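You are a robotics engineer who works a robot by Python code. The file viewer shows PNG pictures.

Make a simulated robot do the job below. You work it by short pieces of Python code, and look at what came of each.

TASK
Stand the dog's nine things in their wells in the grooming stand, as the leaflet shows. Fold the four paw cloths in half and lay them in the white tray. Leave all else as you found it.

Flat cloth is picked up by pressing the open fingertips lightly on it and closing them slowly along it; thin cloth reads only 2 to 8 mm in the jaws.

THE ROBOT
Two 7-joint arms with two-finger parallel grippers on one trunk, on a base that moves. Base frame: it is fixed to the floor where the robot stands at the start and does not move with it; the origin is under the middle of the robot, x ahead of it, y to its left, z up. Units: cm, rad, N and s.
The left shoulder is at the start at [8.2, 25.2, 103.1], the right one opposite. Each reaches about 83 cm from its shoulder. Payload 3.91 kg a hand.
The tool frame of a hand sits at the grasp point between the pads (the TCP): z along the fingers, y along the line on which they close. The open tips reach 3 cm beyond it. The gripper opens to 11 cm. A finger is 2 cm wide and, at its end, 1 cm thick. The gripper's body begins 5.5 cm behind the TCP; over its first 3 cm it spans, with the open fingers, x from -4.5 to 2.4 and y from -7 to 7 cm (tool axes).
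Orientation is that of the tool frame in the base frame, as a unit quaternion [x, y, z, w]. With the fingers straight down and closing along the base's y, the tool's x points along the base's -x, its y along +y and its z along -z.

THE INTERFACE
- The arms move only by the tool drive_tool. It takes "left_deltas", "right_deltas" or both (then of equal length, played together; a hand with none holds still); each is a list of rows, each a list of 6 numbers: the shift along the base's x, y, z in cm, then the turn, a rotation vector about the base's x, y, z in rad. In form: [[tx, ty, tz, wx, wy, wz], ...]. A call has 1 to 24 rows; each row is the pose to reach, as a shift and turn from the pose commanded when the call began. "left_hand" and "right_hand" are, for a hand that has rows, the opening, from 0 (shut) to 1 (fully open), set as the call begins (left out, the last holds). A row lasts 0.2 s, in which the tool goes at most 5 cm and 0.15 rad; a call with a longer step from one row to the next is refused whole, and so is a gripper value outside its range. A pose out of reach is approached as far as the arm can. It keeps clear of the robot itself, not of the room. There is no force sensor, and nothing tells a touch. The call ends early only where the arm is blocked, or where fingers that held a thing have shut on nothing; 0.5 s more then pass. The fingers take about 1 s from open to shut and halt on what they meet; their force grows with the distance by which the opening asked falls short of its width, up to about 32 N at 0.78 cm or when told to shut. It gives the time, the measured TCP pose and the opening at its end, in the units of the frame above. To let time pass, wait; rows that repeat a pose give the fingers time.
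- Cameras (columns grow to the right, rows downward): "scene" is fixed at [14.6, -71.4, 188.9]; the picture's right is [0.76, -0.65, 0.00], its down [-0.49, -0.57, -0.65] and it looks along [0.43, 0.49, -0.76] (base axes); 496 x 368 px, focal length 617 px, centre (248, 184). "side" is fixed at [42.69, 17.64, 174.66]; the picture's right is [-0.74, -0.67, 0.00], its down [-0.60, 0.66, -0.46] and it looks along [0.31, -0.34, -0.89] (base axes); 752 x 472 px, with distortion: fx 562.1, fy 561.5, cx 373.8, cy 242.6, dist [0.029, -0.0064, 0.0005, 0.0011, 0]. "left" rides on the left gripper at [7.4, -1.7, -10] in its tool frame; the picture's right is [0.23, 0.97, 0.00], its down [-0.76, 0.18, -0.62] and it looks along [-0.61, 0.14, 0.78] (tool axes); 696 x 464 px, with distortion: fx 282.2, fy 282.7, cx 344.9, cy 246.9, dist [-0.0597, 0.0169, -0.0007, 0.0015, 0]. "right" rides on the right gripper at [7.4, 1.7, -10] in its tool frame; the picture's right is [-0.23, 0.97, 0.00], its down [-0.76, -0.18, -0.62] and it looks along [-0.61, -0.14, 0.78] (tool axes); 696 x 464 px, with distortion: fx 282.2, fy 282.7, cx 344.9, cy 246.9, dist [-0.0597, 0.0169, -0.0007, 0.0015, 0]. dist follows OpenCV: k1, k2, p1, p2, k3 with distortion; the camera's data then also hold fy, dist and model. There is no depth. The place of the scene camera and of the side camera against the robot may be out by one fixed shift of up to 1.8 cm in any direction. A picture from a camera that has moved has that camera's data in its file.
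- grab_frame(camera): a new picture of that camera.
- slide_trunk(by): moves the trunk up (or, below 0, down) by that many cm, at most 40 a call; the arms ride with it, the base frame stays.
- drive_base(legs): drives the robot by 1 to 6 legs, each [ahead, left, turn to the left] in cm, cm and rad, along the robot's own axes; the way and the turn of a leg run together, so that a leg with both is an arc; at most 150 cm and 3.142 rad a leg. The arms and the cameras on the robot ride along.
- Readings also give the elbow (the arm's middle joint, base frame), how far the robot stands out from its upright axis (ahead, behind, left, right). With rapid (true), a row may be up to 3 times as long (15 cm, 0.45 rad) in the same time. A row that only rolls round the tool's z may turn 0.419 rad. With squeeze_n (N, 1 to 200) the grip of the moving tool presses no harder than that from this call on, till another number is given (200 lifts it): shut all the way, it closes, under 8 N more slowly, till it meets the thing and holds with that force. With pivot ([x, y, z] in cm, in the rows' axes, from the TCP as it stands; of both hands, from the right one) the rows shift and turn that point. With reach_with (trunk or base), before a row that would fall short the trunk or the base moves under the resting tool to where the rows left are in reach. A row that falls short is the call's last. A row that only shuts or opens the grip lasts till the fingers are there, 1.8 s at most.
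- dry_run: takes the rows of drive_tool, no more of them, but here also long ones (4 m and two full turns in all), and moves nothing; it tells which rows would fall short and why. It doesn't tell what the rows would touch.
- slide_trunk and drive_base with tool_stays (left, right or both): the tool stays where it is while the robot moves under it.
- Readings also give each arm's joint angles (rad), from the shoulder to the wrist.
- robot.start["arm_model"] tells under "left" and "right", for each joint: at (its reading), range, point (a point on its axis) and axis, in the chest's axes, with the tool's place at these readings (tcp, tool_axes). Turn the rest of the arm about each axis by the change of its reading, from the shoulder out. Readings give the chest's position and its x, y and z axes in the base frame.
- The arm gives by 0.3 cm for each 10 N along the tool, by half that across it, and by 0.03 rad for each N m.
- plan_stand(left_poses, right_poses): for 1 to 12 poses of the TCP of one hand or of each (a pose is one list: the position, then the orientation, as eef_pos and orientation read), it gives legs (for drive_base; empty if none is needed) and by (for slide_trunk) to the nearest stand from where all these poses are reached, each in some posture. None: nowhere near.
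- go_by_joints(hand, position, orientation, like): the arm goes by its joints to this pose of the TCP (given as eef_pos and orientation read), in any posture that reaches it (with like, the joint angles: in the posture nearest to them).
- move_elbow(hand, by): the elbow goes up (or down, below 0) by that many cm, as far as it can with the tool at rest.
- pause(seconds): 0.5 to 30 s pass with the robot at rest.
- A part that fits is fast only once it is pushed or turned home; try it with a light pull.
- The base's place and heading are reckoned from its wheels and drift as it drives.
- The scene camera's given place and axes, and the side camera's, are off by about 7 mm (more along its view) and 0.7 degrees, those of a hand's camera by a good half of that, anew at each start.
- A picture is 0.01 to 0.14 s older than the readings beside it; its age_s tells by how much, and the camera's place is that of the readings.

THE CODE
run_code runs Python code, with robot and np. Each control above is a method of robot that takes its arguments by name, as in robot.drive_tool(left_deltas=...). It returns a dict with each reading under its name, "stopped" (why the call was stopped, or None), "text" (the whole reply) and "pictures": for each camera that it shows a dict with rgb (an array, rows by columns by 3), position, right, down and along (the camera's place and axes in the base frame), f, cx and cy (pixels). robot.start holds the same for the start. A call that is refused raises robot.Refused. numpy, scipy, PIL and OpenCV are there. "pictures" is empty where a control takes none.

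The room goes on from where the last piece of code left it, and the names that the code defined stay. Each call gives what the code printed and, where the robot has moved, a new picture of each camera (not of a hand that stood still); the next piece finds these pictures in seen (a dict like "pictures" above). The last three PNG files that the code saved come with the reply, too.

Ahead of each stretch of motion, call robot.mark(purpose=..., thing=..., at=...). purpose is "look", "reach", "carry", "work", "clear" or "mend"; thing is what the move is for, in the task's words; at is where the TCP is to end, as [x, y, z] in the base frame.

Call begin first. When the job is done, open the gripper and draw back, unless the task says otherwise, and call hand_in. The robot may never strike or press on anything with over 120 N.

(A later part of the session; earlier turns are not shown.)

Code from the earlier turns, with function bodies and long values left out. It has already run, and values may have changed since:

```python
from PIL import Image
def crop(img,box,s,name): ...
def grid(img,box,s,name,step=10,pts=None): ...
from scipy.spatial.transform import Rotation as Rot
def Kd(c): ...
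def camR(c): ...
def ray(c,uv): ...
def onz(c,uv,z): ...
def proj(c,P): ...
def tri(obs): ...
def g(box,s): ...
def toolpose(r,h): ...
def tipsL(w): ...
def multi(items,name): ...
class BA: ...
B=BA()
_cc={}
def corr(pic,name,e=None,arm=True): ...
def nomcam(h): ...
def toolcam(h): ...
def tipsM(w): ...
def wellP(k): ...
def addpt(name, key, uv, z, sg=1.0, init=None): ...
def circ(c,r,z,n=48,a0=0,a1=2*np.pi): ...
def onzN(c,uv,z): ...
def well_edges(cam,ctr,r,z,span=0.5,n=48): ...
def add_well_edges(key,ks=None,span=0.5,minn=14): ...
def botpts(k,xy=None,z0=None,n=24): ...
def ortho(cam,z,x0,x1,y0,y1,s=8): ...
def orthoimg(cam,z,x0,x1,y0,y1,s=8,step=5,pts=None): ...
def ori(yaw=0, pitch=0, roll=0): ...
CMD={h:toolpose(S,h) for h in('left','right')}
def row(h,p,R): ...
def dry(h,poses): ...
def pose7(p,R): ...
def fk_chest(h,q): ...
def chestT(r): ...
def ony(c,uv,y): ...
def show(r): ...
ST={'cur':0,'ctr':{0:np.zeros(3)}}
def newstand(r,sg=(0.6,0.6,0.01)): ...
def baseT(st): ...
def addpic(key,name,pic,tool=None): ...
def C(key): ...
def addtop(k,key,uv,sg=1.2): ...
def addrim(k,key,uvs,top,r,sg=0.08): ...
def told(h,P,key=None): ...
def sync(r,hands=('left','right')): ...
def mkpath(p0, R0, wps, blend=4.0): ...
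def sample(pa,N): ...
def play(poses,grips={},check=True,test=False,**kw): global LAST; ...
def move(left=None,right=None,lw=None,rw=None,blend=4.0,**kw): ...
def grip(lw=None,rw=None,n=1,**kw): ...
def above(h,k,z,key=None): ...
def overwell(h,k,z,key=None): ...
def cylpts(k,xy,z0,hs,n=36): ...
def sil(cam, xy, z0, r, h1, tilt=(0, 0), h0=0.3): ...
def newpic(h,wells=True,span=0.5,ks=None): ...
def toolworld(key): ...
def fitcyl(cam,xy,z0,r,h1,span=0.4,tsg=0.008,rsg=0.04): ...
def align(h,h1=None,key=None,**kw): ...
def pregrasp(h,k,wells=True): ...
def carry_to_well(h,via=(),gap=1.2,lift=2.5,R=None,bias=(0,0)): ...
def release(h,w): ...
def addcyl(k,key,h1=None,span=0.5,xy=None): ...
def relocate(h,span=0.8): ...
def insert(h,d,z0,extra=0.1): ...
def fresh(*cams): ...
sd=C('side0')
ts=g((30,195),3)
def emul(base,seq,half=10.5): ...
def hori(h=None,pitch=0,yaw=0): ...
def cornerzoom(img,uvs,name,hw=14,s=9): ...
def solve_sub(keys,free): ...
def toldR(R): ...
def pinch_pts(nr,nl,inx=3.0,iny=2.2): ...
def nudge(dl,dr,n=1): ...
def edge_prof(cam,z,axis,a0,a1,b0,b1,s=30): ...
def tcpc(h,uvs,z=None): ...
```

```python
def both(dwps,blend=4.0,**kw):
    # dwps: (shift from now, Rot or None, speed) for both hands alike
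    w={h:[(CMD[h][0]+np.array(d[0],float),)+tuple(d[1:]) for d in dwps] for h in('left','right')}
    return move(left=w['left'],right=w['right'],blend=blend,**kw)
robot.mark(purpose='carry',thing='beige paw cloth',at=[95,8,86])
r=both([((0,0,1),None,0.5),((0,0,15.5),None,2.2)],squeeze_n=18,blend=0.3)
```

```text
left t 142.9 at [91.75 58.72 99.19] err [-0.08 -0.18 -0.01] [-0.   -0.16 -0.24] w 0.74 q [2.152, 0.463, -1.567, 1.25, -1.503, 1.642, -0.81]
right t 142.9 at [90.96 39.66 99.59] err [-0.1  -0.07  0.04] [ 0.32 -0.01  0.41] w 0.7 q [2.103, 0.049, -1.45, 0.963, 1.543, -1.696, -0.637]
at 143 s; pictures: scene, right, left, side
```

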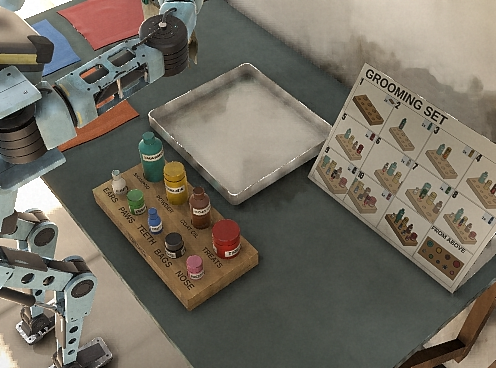

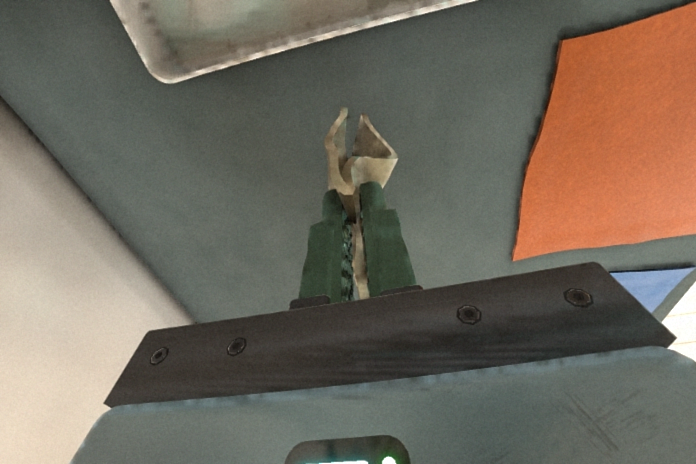

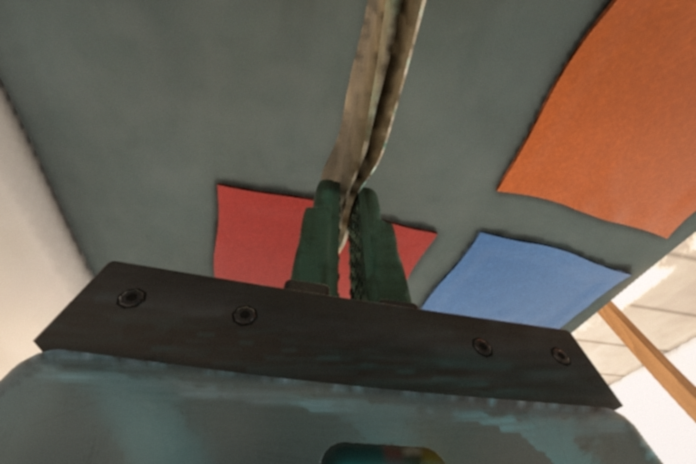

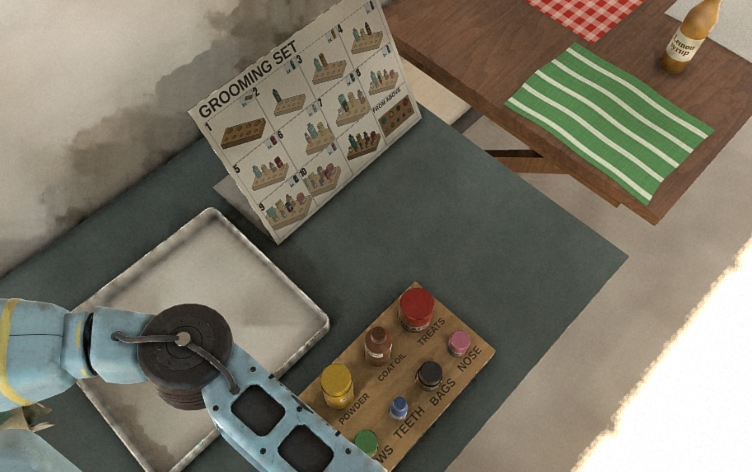

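```python
kR3,_=newpic('right',wells=False);_cc.clear()
multi([(seen['scene']['rgb'],(165,15,225,80),11,proj(C('scene0'),[[90.3,38.5,z] for z in(84,86,88,90)])),(seen['right']['rgb'],(300,90,420,220),5.5,proj(C(kR3),[[90.3,38.5,z] for z in(84,86,88,90)]))],'a.png')
```

```text
at 143 s; pictures: a.png
```

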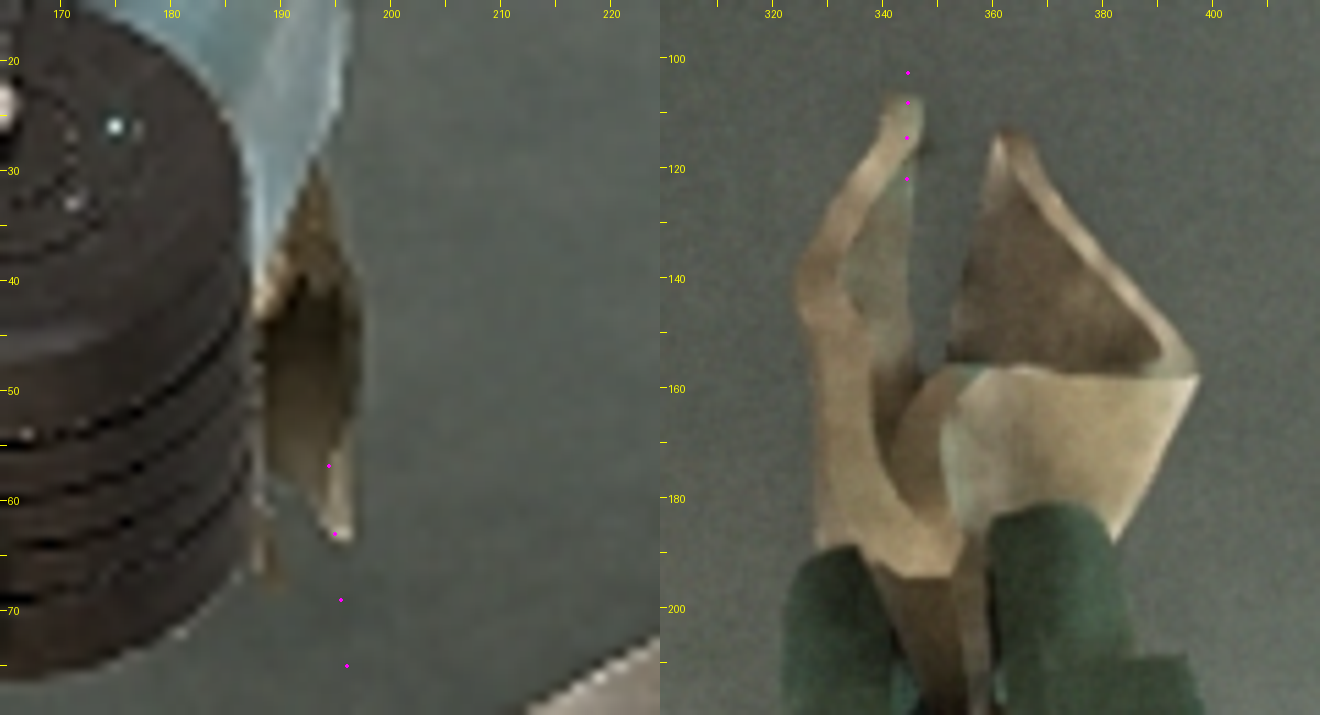

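```python
r=robot.drive_base(legs=[[0.8,-23,0]]);show(r);LAST=r;sync(r);newstand(r,(0.6,0.6,0.012))
```

```text
{'stopped': None, 't': 147.9, 'left_eef_pos': [92.17, 35.7, 99.28], 'left_orientation': [-0.689, 0.725, -0.001, 0.001], 'left_width': 0.74, 'left_joint angles': [2.152, 0.461, -1.567, 1.25, -1.501, 1.642, -0.81], 'right_eef_pos': [91.35, 16.6, 99.53], 'right_orientation': [-0.69, 0.724, 0.001, 0.001], 'right_width': 0.7, 'right_joint angles': [2.101, 0.051, -1.449, 0.965, 1.543, -1.696, -0.628], 'trunk travel left (down, up)': [-39.1, 12.3], 'robot x, y, heading': [30.54, 19.59, -0.023], 'stands out': [67.0, 29.0, 44.0, 31.0], 'chest position': [35.33, 19.29, 113.62]}
at 148 s; pictures: scene, right, left, side
```

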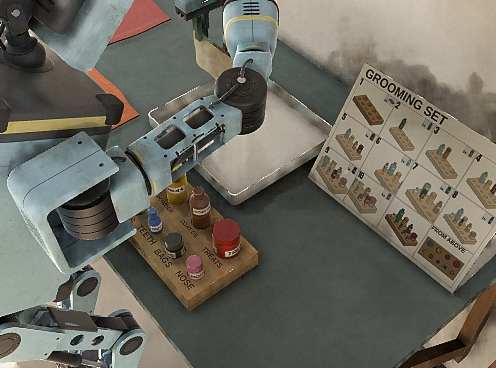

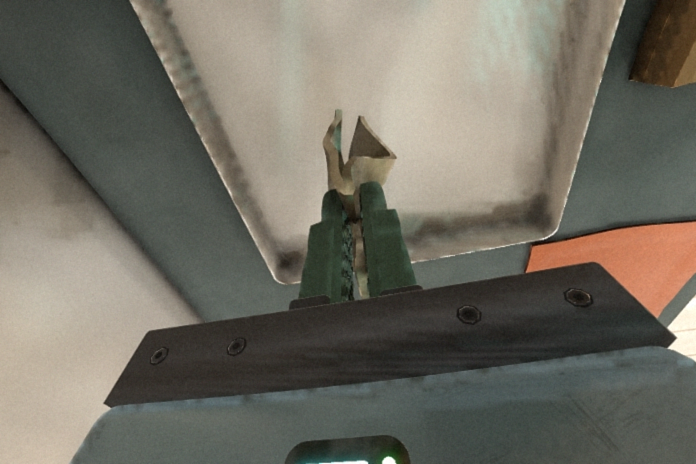

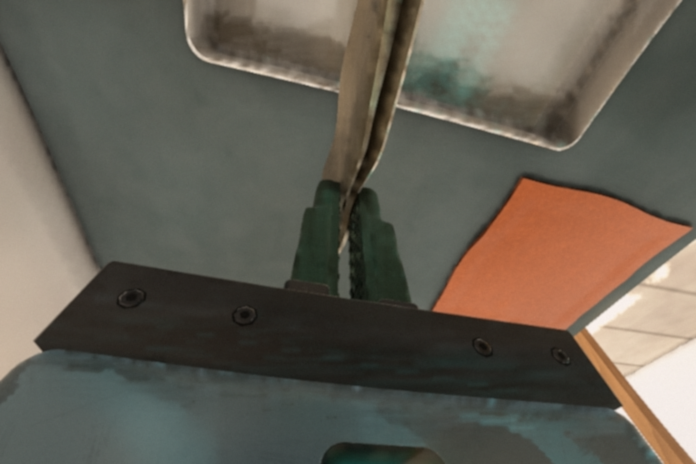

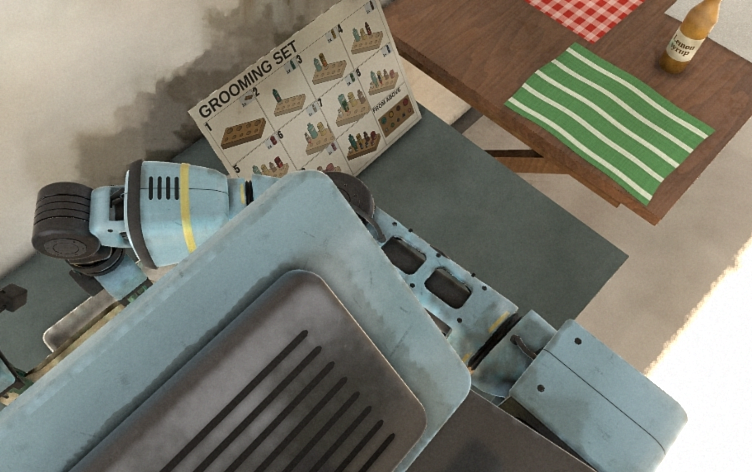

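```python
ZR=84.65
rp={n:onz(sd,uv,ZR)[:2] for n,uv in dict(far1=ts(150,335),far2=ts(480,75),right1=ts(600,80),right2=ts(860,335),near1=ts(800,480),near2=ts(450,810),left1=ts(100,510),left2=ts(330,805)).items()}
def inter(a,b,c,d):
    t=np.linalg.solve(np.c_[b-a,c-d],c-a);return a+t[0]*(b-a)
TC=np.array([inter(rp['far1'],rp['far2'],rp['left1'],rp['left2']),inter(rp['far1'],rp['far2'],rp['right1'],rp['right2']),inter(rp['near1'],rp['near2'],rp['right1'],rp['right2']),inter(rp['near1'],rp['near2'],rp['left1'],rp['left2'])]);print(TC)
RIM=np.vstack([np.linspace(TC[i],TC[(i+1)%4],25) for i in range(4)])
kL,_=newpic('left',wells=False);kR,_=newpic('right',wells=False)
addpt('orange_fr',kL,np.array((522,177.5)),'zc',1.5);addpt('orange_fr',kR,np.array((531,246)),'zc',1.5)
B.res['cflb@'+kR]=(lambda k=kR:(proj(C(k),np.r_[B.p['c_fl'],B.p['zt']])[0]-(630.5,80))/2)
def rimres(key,pts):
    # pts: (side index 0 far,1 right,2 near,3 left, uv)
    def f():
        Q=onzN(C(key),[p[1] for p in pts],ZR)[:,:2];o=[]
        for (i,_),q in zip(pts,Q):
            a_,b_=TC[i],TC[(i+1)%4];t=(b_-a_)/np.linalg.norm(b_-a_);o.append(((q-a_)[0]*t[1]-(q-a_)[1]*t[0])/0.2)
        return np.array(o)
    B.res['rim@'+key]=f
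rimres(kL,[(3,(260,71)),(3,(500,135)),(2,(640,58)),(0,(184,10))]);rimres(kR,[(0,(143,25)),(0,(255,238)),(2,(618,18)),(2,(570,208)),(3,(470,252))])
bn=f"base{ST['cur']}";solve_sub([kL,kR],[bn,'e_'+kL,'e_'+kR]);print(B.p[bn].round(3).tolist());_cc.clear()
im=Image.new('RGB',(1400,700));im.paste(orthoimg(C(kR),ZR,62,112,-5,45,14,pts=RIM),(0,0));im.paste(orthoimg(C(kL),ZR,62,112,-5,45,14,pts=RIM),(700,0));im.save('a.png')
print(toolworld(kL)[0],toolworld(kR)[0])
```

```text
[[103.59  33.03]
 [103.01  -2.71]
 [ 69.8   -1.22]
 [ 71.05  34.25]]
cost 6.8 n 30 {'rim@right37': 1.3}
[-0.774, 0.299, 0.015]
[91.18 36.8  99.21] [90.55 17.87 99.31]
at 148 s; pictures: a.png
```

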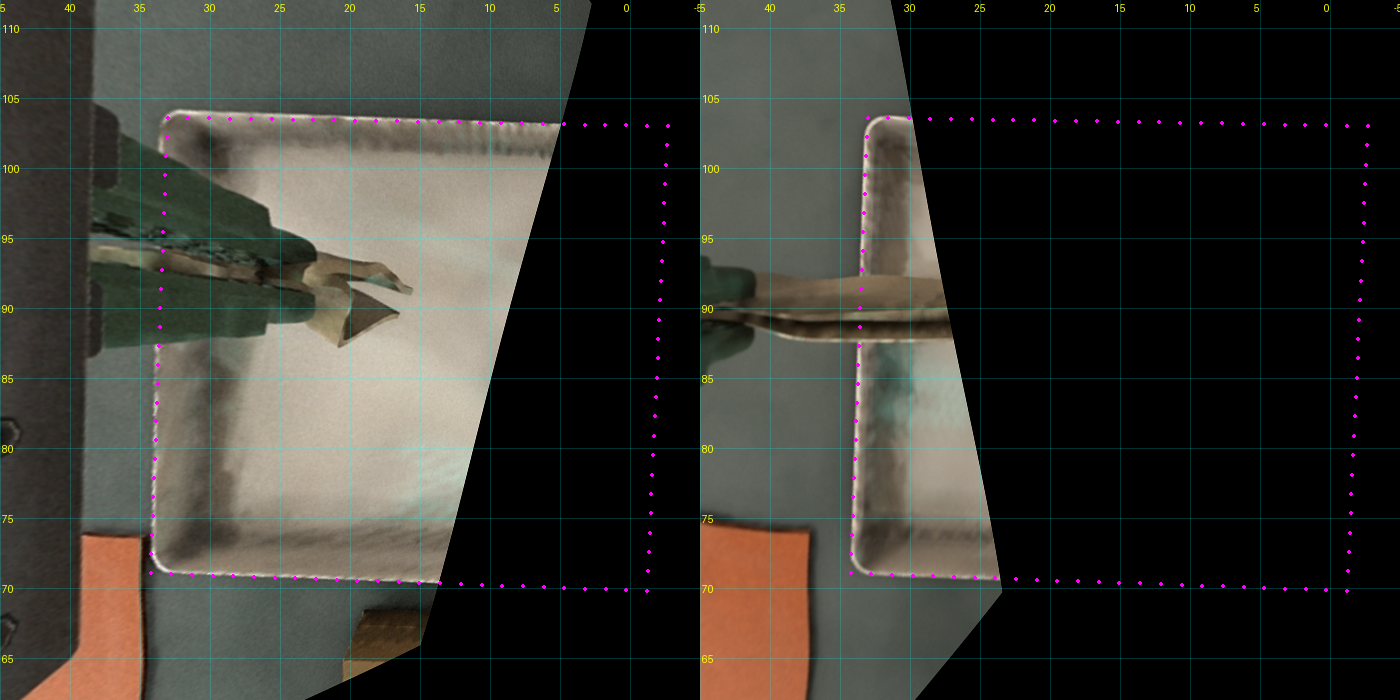

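```python
FLOOR=81.25
def setgrasp(kL,kR):
    global GOFF,RG,EOFF
    _cc.clear();pl=toolworld(kL)[0];pr=toolworld(kR)[0];m=(pl+pr)/2
    GOFF={'left':pl-m,'right':pr-m};EOFF={'left':kL,'right':kR};RG={h:CMD[h][1] for h in CMD};print('mid',m,'half',pl-m)
def hp(h,x,y,hh,pitch,dyaw=0):
    Rw=Rot.from_euler('y',-pitch,degrees=True);Rz=Rot.from_euler('z',dyaw,degrees=True)
    R=Rz*Rw*RG[h];F=told(h,np.array([x,y,FLOOR+hh])+Rz.apply(GOFF[h]),EOFF[h]);return F-3*R.apply([0,0,1]),R
def lay(seq,blend=2.0,**kw):
    w={h:[hp(h,*s_2[:4])+(s_2[4],) for s_2 in seq] for h in('left','right')}
    return move(left=w['left'],right=w['right'],blend=blend,**kw)
setgrasp(kL,kR)
seqA=[(97,17,15.2,22,2.5),(99.6,17,11.6,32,1.5)]
seqB=[(98.2,17,9.3,35,1.2),(95.6,17,7.1,35,1.2),(93,17,4.6,35,1.2),(91,17,2.7,35,1.0)]
lay(seqA+seqB,test=True)
r=lay(seqA)
```

```text
mid [90.87 27.33 99.26] half [ 0.32  9.46 -0.05]
21 rows: every row is in reach
left t 150.3 at [99.17 25.23 95.38] err [ 0.01 -0.01 -0.03] [0.08 0.39 0.08] w 0.72 q [2.093, 0.271, -1.681, 1.276, -2.005, 1.22, -0.487]
right t 150.3 at [98.31  6.17 95.65] err [-0.04  0.06 -0.01] [-0.02 -0.03  0.26] w 0.7 q [2.009, 0.412, -1.538, 1.388, 1.063, -1.26, -0.503]
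at 150 s; pictures: scene, right, left, side
```

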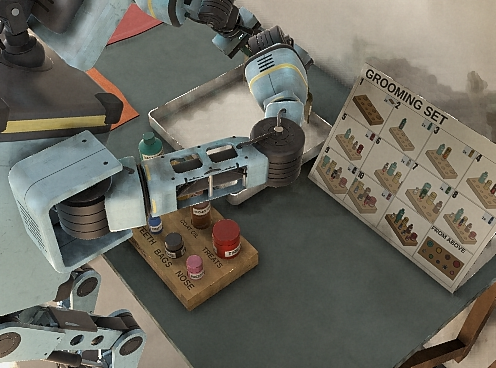

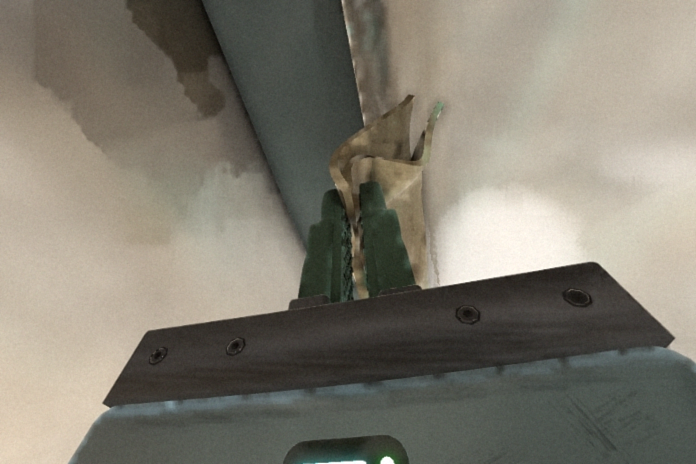

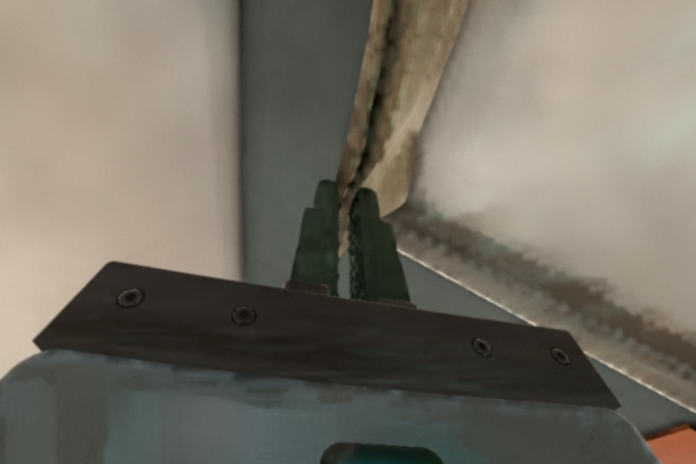

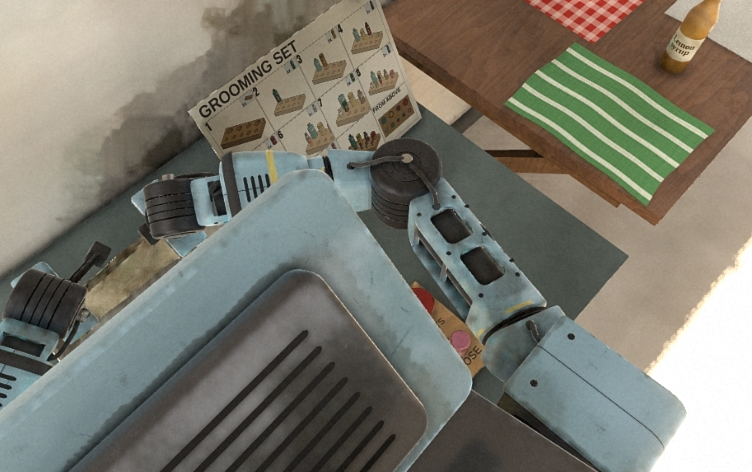

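```python
k1,_=newpic('right',wells=False);k2,_=newpic('left',wells=False);_cc.clear()
for uv in[(413,96),(441,103),(425,280)]: print([onz(C(k1),uv,z) for z in(82,84)])
for uv in[(408,205),(466,5)]: print([onz(C(k2),uv,z) for z in(82,84)])
multi([(seen['right']['rgb'],(300,70,480,310),4,None),(seen['left']['rgb'],(300,0,500,270),3.6,None)],'a.png')
```

```text
[array([100.14,   5.49,  82.  ]), array([99.31,  4.99, 84.  ])]
[array([98.12,  6.19, 82.  ]), array([97.47,  5.62, 84.  ])]
[array([101.  ,  25.69,  82.  ]), array([100.08,  23.29,  84.  ])]
[array([98.97, 30.52, 82.  ]), array([98.55, 29.51, 84.  ])]
[array([99.92, 16.61, 82.  ]), array([99.42, 16.84, 84.  ])]
at 150 s; pictures: a.png
```

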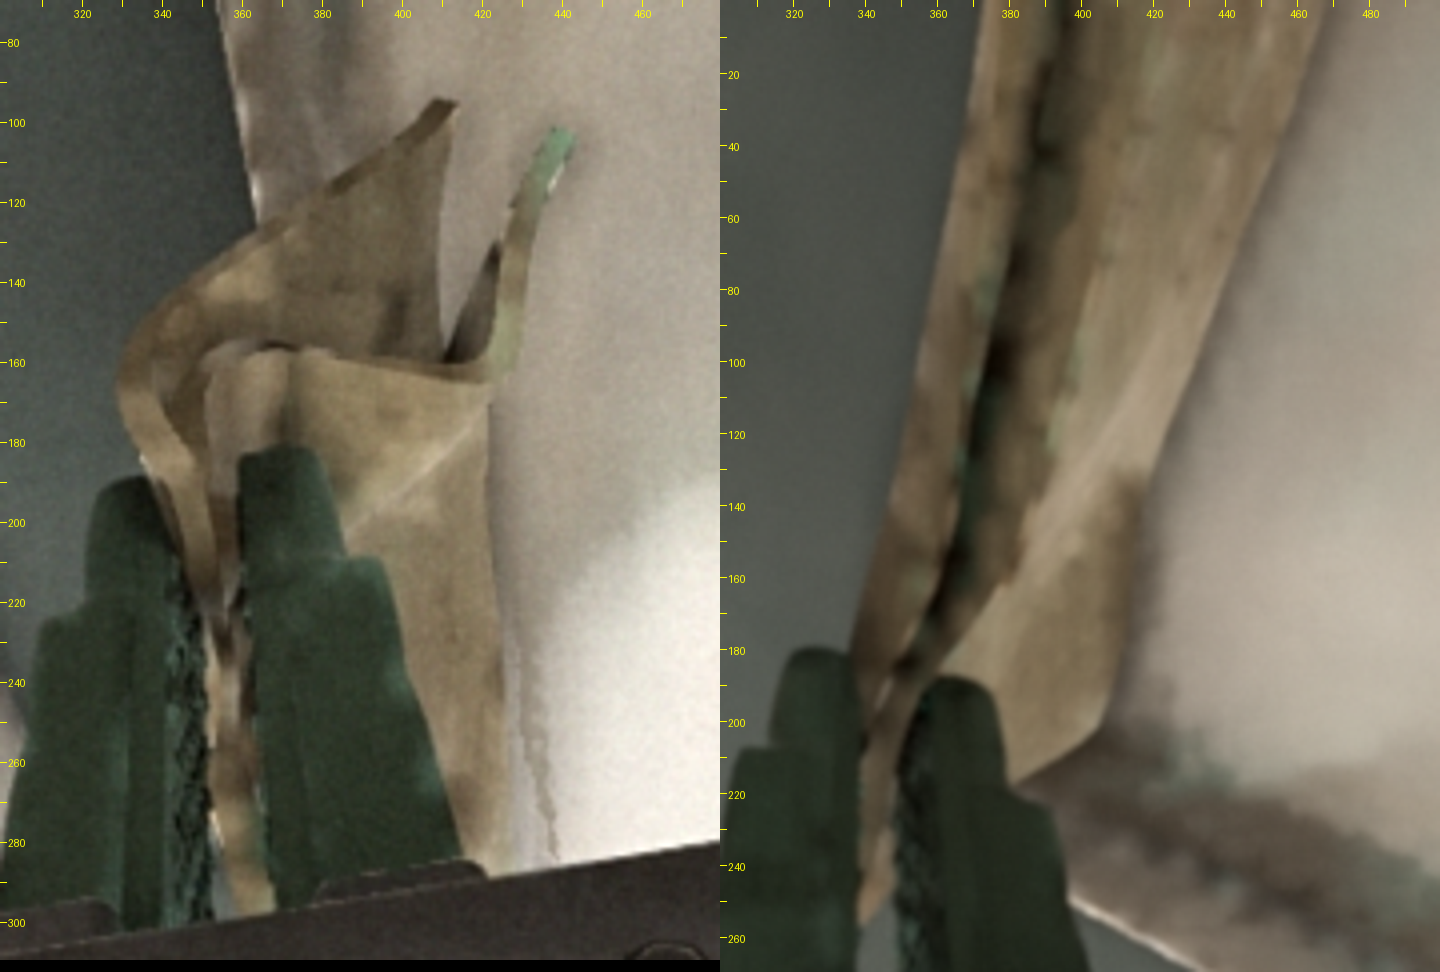

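```python
seqB=[(101.2,17,10.9,35,0.9),(99.2,17,9.2,35,1.0),(96.4,17,7.0,35,1.1),(93.6,17,4.5,35,1.1),(91.4,17,2.6,35,1.0)]
r=lay(seqB,blend=[0.8,1.5,1.5,1.5])
```

```text
left t 154.4 at [90.81 25.38 86.32] err [-0.02  0.01 -0.01] [0.04 0.08 0.21] w 0.72 q [1.988, 0.38, -1.805, 1.665, -2.295, 1.227, -0.101]
right t 154.4 at [90.04  6.26 86.61] err [0.02 0.02 0.04] [-0.1   0.08  0.29] w 0.7 q [1.883, 0.543, -1.662, 1.759, 0.792, -1.243, -0.169]
at 154 s; pictures: scene, right, left, side
```

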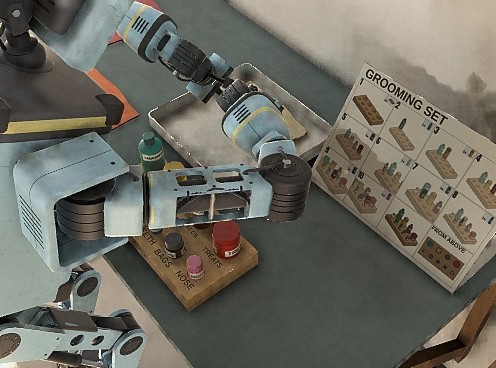

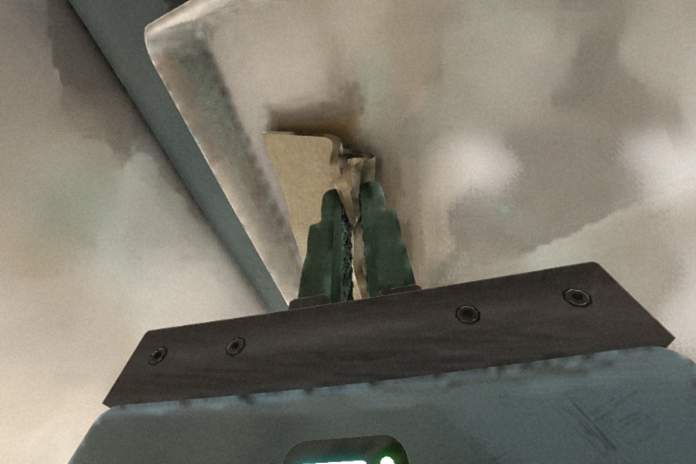

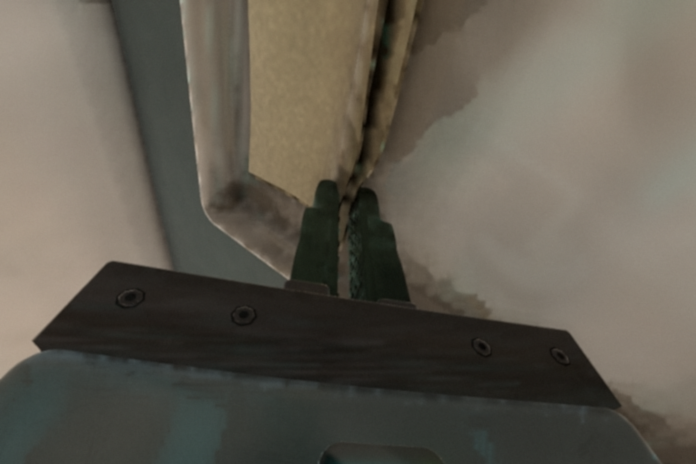

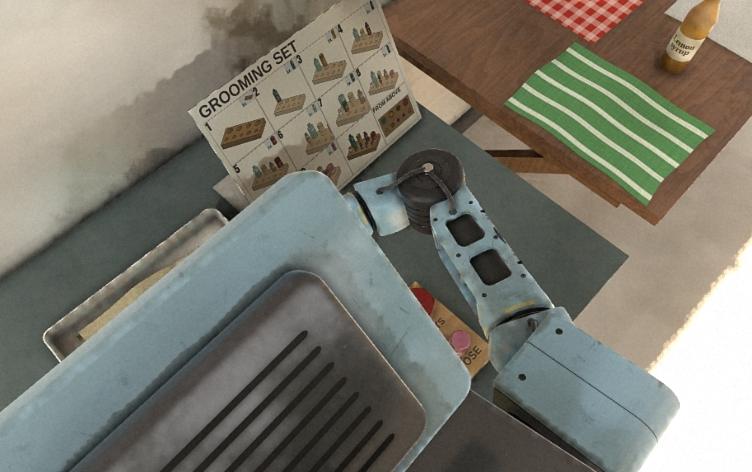

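```python
k1,_=newpic('right',wells=False);k2,_=newpic('left',wells=False);_cc.clear()
print(onz(C(k1),(263,133),82),onz(C(k2),(250,172),82),onz(C(k2),(248,5),82))
multi([(seen['right']['rgb'],(240,90,440,310),4,None),(seen['left']['rgb'],(220,0,440,270),3.4,None)],'a.png')
grid(seen['scene']['rgb'],(200,60,330,170),8,'b.png')
```

```text
[99.29  4.34 82.  ] [101.26  29.2   82.  ] [101.38  19.21  82.  ]
at 154 s; pictures: a.png, b.png
```

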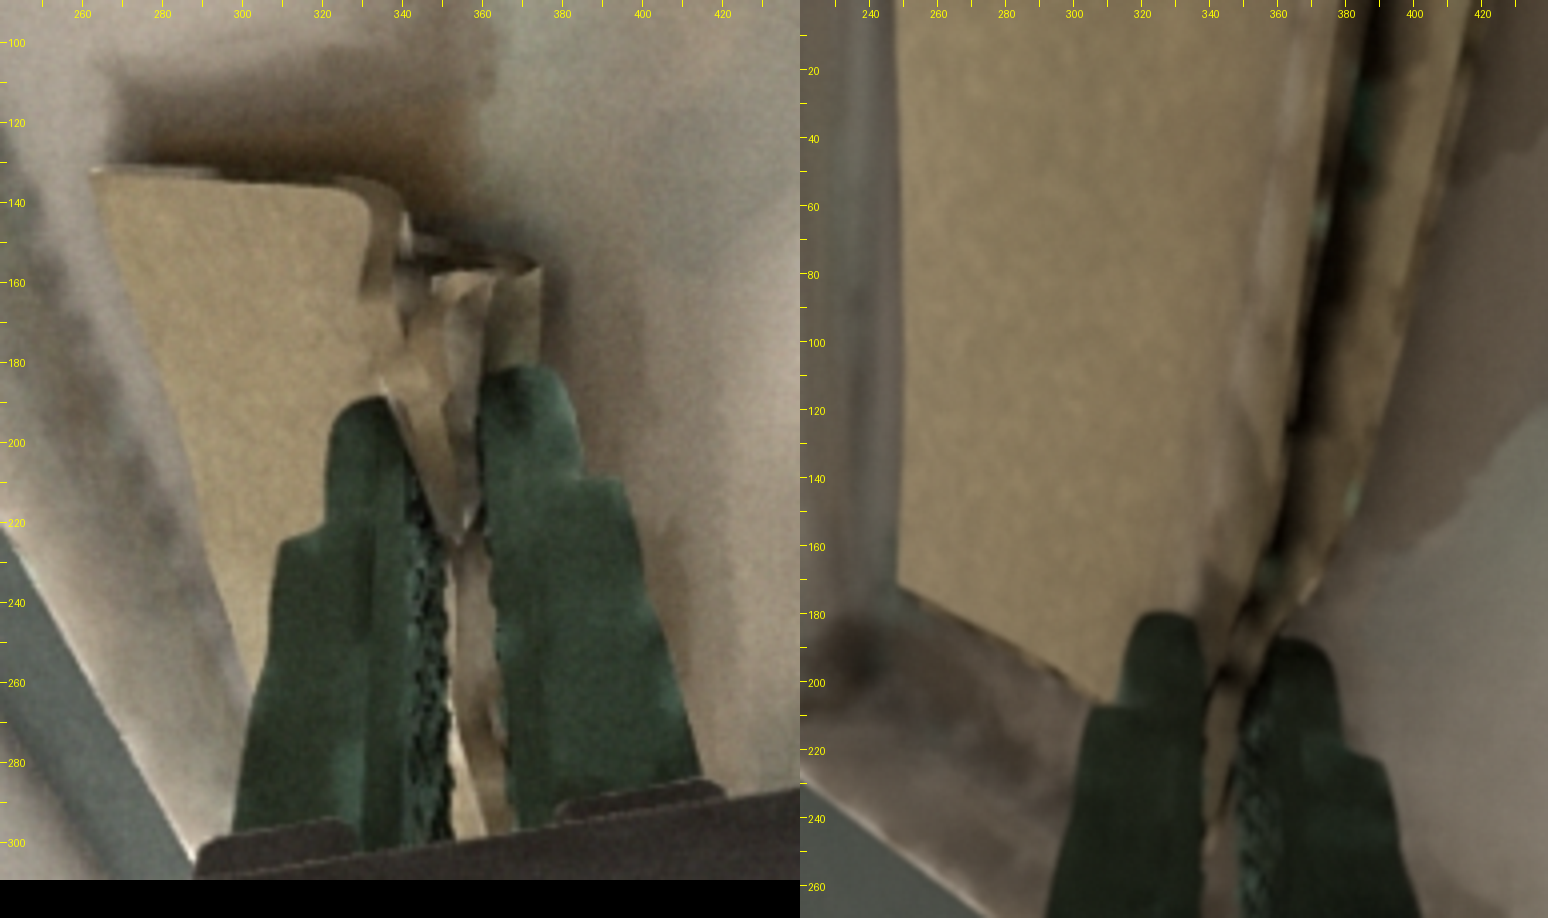

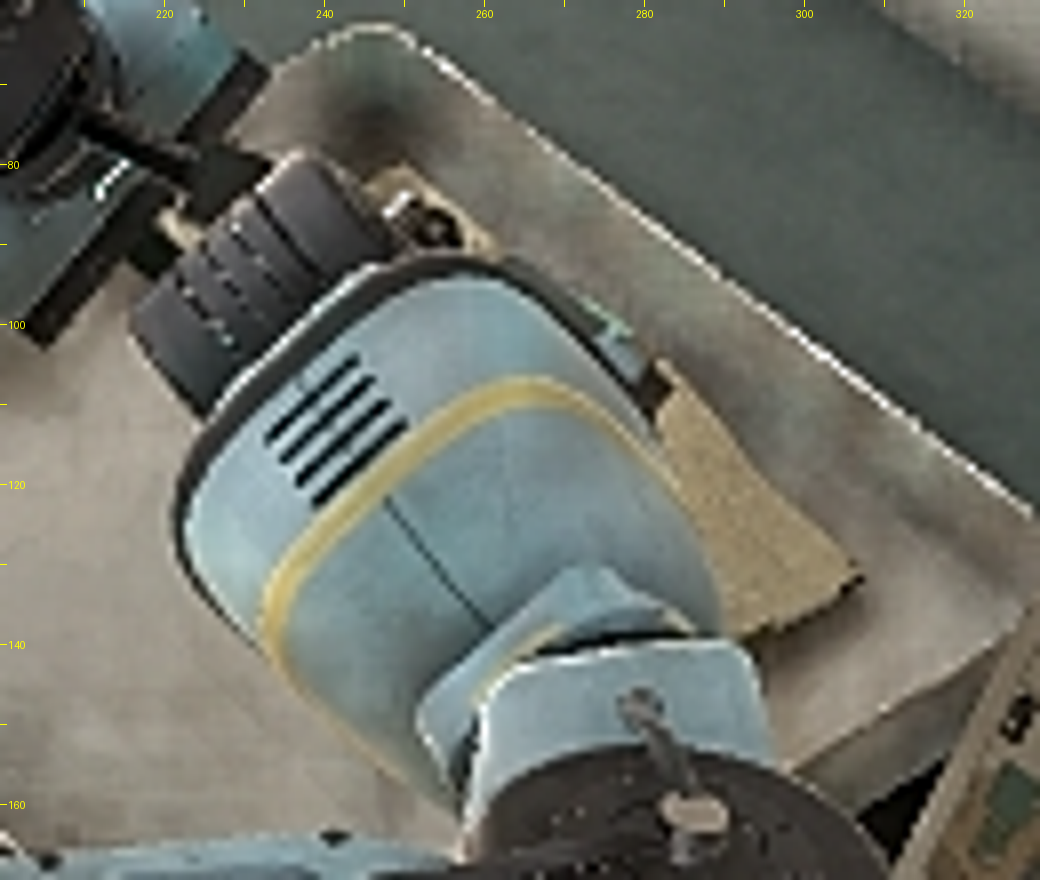

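```python
r=lay([(90.2,17,2.5,35,0.8)])
robot.mark(purpose='clear',thing='beige paw cloth',at=[84,7,100])
r=grip(lw=4.2,rw=4.2)
r=lay([(86,17,5,35,1.5),(84.5,17,10,22,3),(86,19,17,5,3.5)],blend=2.5)
```

```text
left t 155.3 at [89.57 25.38 86.18] err [-0.06 -0.   -0.05] [0.04 0.08 0.21] w 0.72 q [1.984, 0.393, -1.808, 1.714, -2.311, 1.251, -0.07]
right t 155.3 at [88.78  6.31 86.48] err [-0.04  0.06  0.01] [-0.15  0.18  0.19] w 0.7 q [1.876, 0.557, -1.663, 1.808, 0.775, -1.267, -0.141]
left t 156.0 at [89.56 25.41 86.2 ] err [-0.07  0.03 -0.03] [ 0.11  0.17 -0.28] w 4.21 q [1.986, 0.394, -1.808, 1.716, -2.311, 1.244, -0.079]
right t 156.0 at [88.86  6.23 86.51] err [ 0.04 -0.02  0.04] [-0.15  0.18  0.19] w 4.19 q [1.876, 0.557, -1.662, 1.805, 0.777, -1.264, -0.143]
left t 158.5 at [ 86.83  27.41 101.22] err [-0.09 -0.03 -0.04] [-0.04  0.05 -0.17] w 4.21 q [2.201, 0.396, -1.562, 1.497, -1.52, 1.606, -0.501]
right t 158.5 at [ 86.09   8.36 101.62] err [-0.01  0.05  0.12] [ 0.03 -0.03  0.24] w 4.19 q [2.119, 0.412, -1.431, 1.52, 1.546, -1.696, -0.443]
at 158 s; pictures: scene, right, left, side
```

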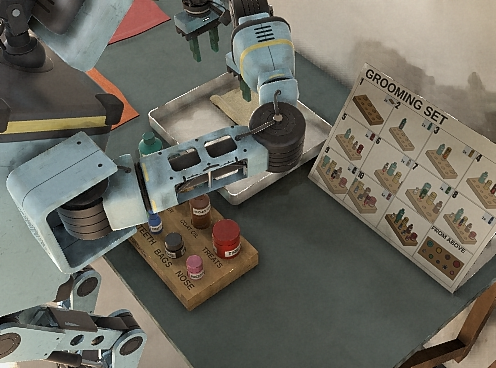

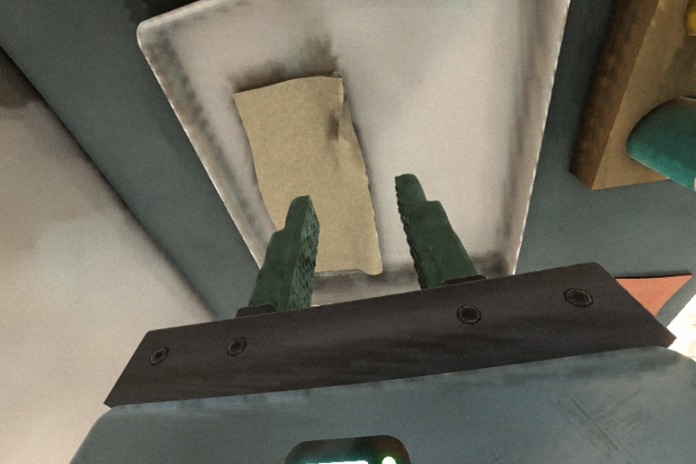

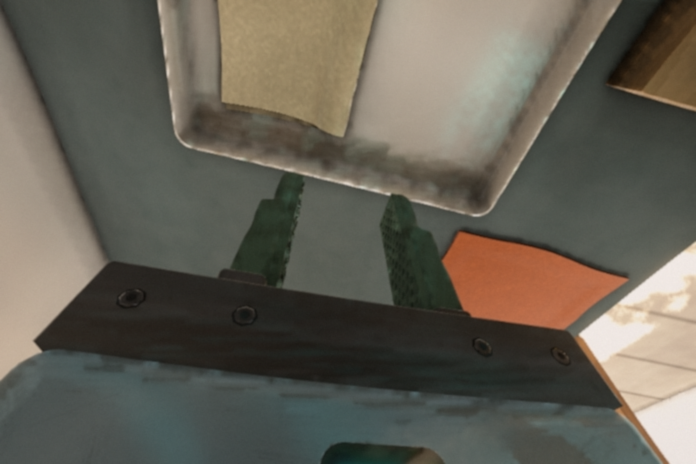

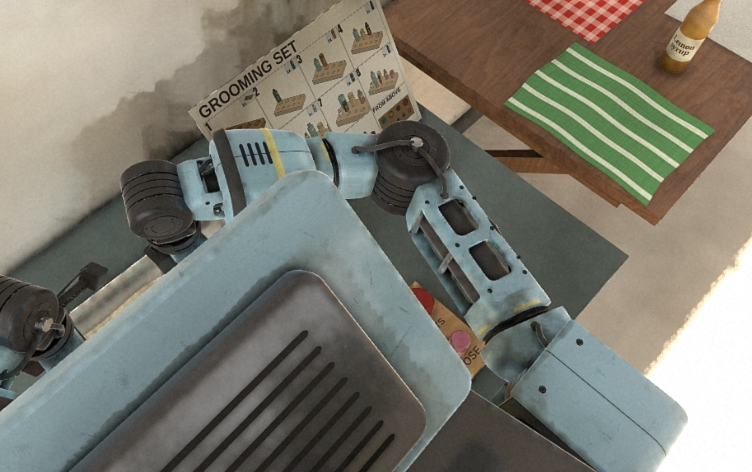

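```python
k1,_=newpic('right',wells=False);k2,_=newpic('left',wells=False);_cc.clear()
im=Image.new('RGB',(1520,1200));im.paste(orthoimg(C(k1),82,80,105,-3,35,24),(0,0));im.paste(orthoimg(C(k2),82,80,105,-3,35,24),(0,600));im.paste(Image.fromarray(seen['scene']['rgb']).crop((190,60,270,140)).resize((600,600),Image.BICUBIC),(915,0));im.save('a.png')
multi([(seen['right']['rgb'],(220,50,400,290),4,None),(seen['left']['rgb'],(200,0,400,160),4,None)],'b.png')
```

```text
at 158 s; pictures: a.png, b.png
```

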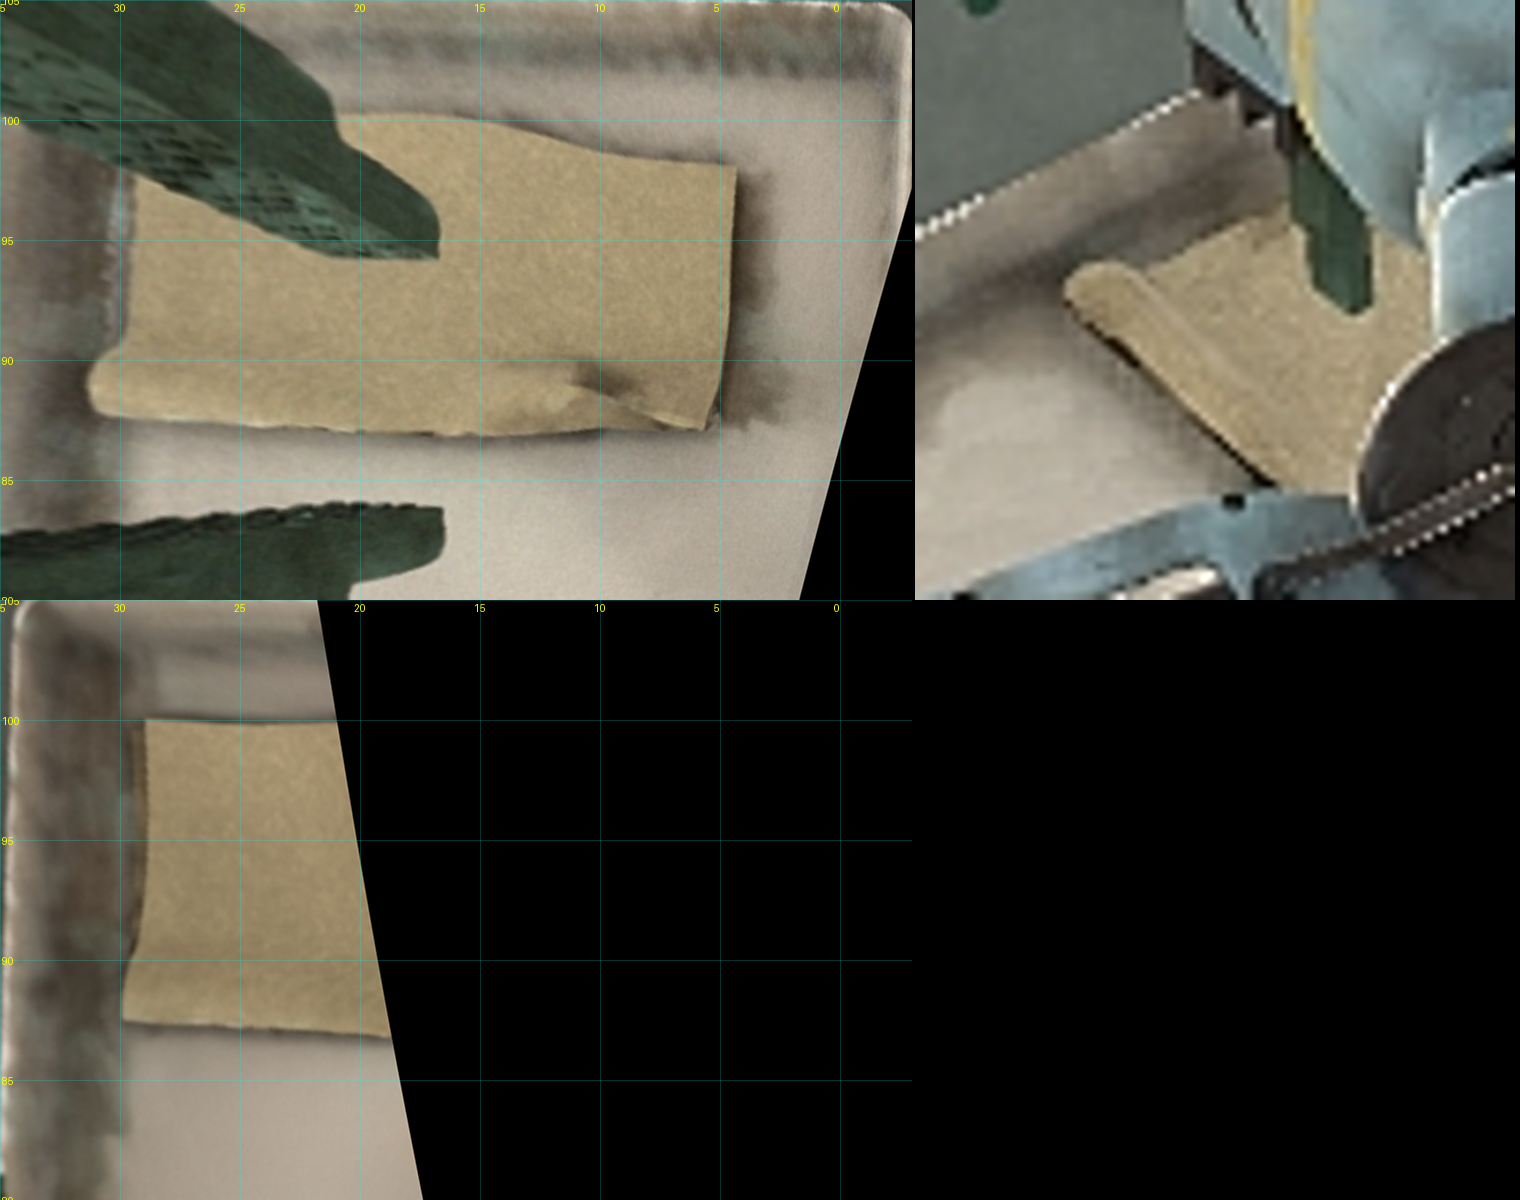

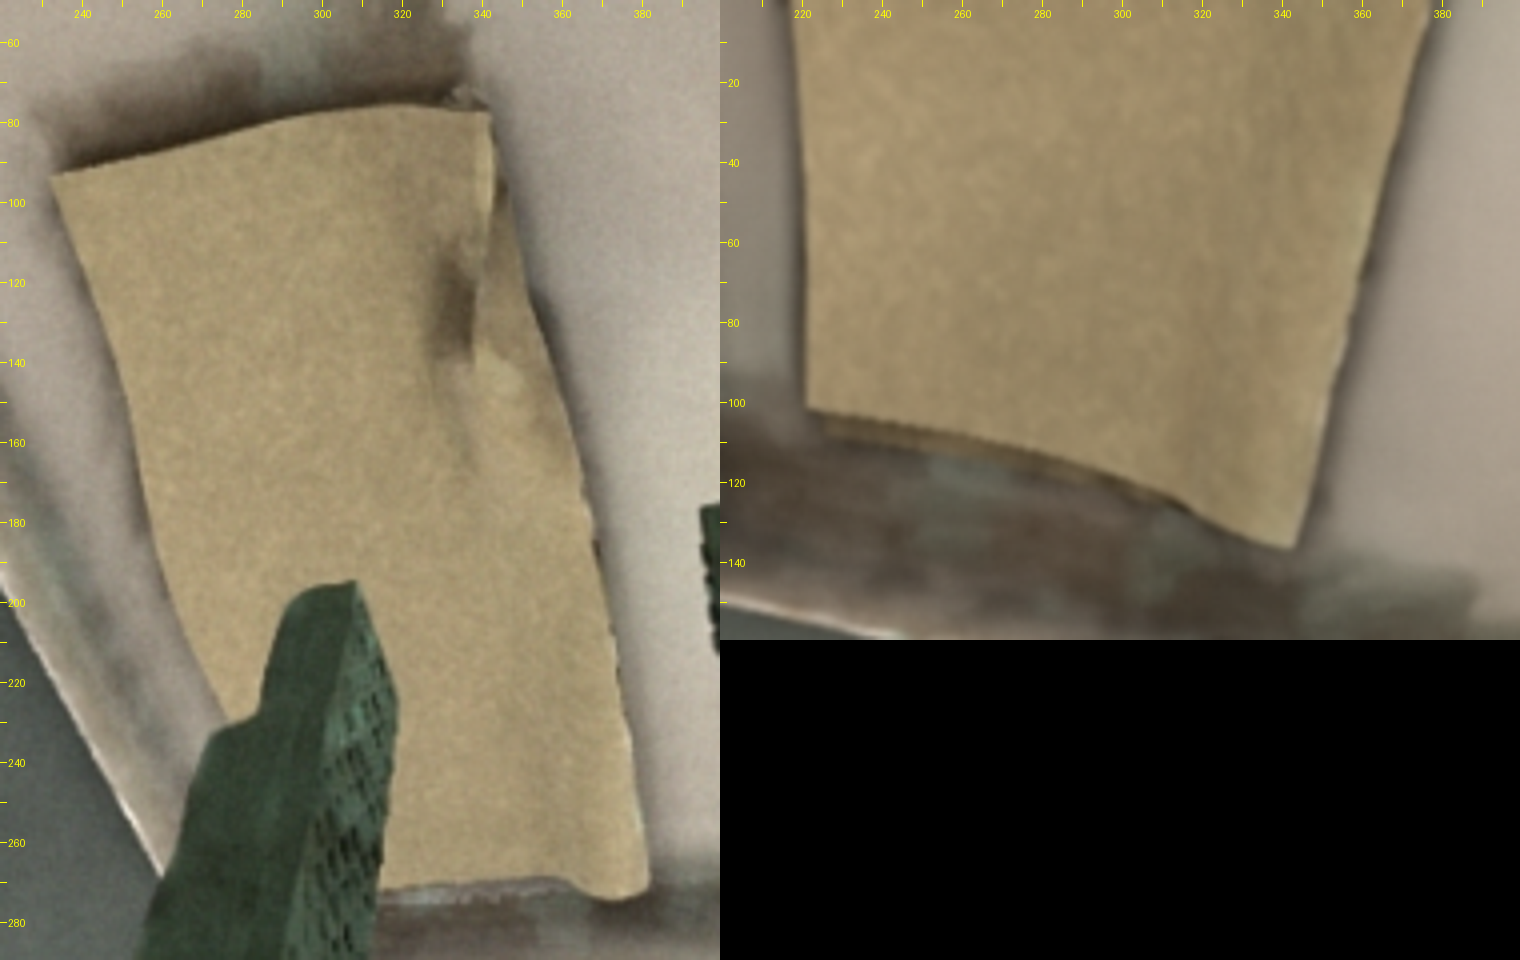

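```python
robot.mark(purpose='reach',thing='red paw cloth',at=[90.3,71,84])
r=robot.drive_base(legs=[[0,53,0]]);show(r);LAST=r;sync(r);newstand(r,(0.8,0.8,0.015))
```

```text
{'stopped': None, 't': 163.6, 'left_eef_pos': [87.4, 81.06, 101.22], 'left_orientation': [-0.69, 0.723, -0.032, 0.031], 'left_width': 4.21, 'left_joint angles': [2.201, 0.396, -1.562, 1.496, -1.518, 1.606, -0.503], 'right_eef_pos': [86.74, 61.95, 101.55], 'right_orientation': [-0.693, 0.719, -0.03, 0.033], 'right_width': 4.19, 'right_joint angles': [2.119, 0.414, -1.433, 1.522, 1.545, -1.695, -0.442], 'trunk travel left (down, up)': [-39.1, 12.3], 'robot x, y, heading': [31.09, 72.5, -0.015], 'stands out': [61.0, 29.0, 42.0, 43.0], 'chest position': [35.92, 72.54, 113.65]}
at 164 s; pictures: scene, right, left, side
```

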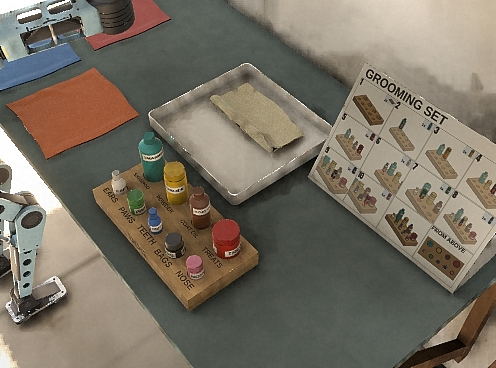

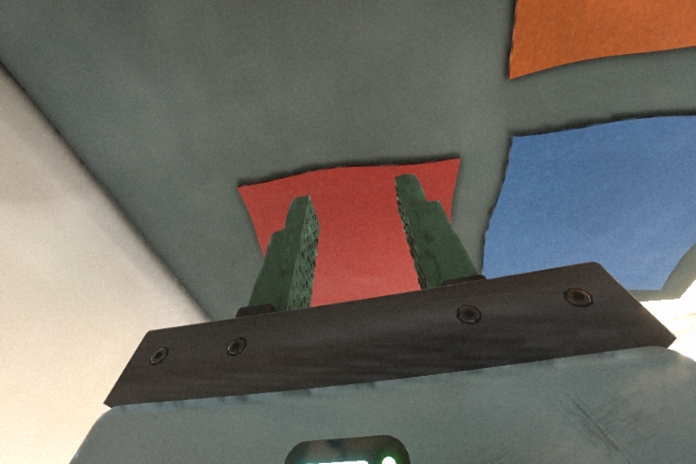

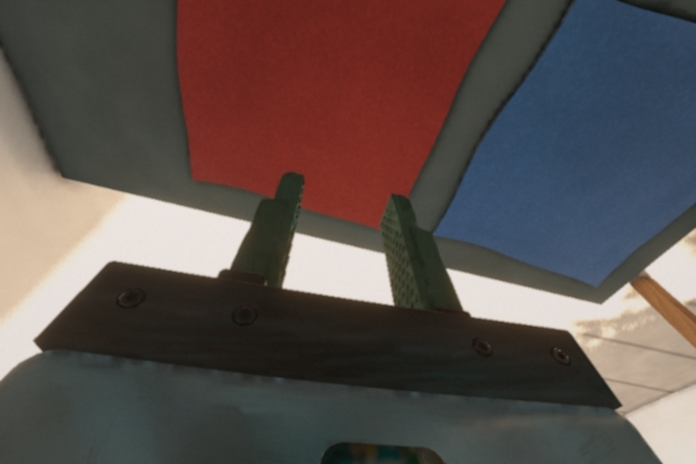

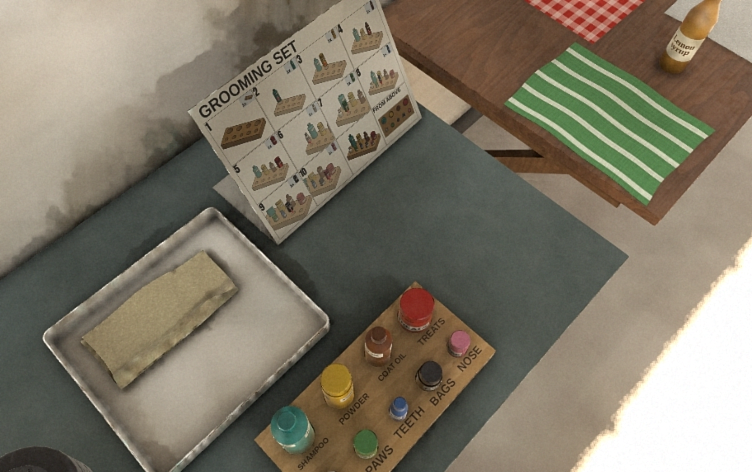

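```python
kL,_=newpic('left',wells=False);kR,_=newpic('right',wells=False)
oR=dict(red_fr=(237,186.5),red_nr=(460.5,157.5),orange_fl=(509.5,79),blue_fr=(512,137));oL=dict(red_fl=(191,179.5),blue_fl=(433,234),blue_nl=(596,287))
for key,o in((kL,oL),(kR,oR)):
    for n,uv in o.items(): addpt(n,key,np.array(uv),'zc',1.5)
bn=f"base{ST['cur']}";solve_sub([kL,kR],[bn,'e_'+kL,'e_'+kR,'red_fl','blue_nl','blue_fl']);print(B.p[bn].round(3).tolist(),[(n,B.p[n]) for n in('red_fl','blue_nl','blue_fl','red_nl')]);_cc.clear()
im=Image.new('RGB',(1520,760));im.paste(orthoimg(C(kR),81.22,72,110,62,100,20),(0,0));im.paste(orthoimg(C(kL),81.22,72,110,62,100,20),(760,0));im.save('a.png')
multi([(seen['scene']['rgb'],(195,70,320,165),6.5,None),(seen['side']['rgb'],(70,240,250,400),4.2,None)],'b.png')
```

```text
cost 2.4 n 39 {}
[-0.996, 0.368, 0.022] [('red_fl', array([104.96,  93.24])), ('blue_nl', array([48.67, 96.05])), ('blue_fl', array([74.24, 93.49])), ('red_nl', array([78.65, 94.7 ]))]
at 164 s; pictures: a.png, b.png
```

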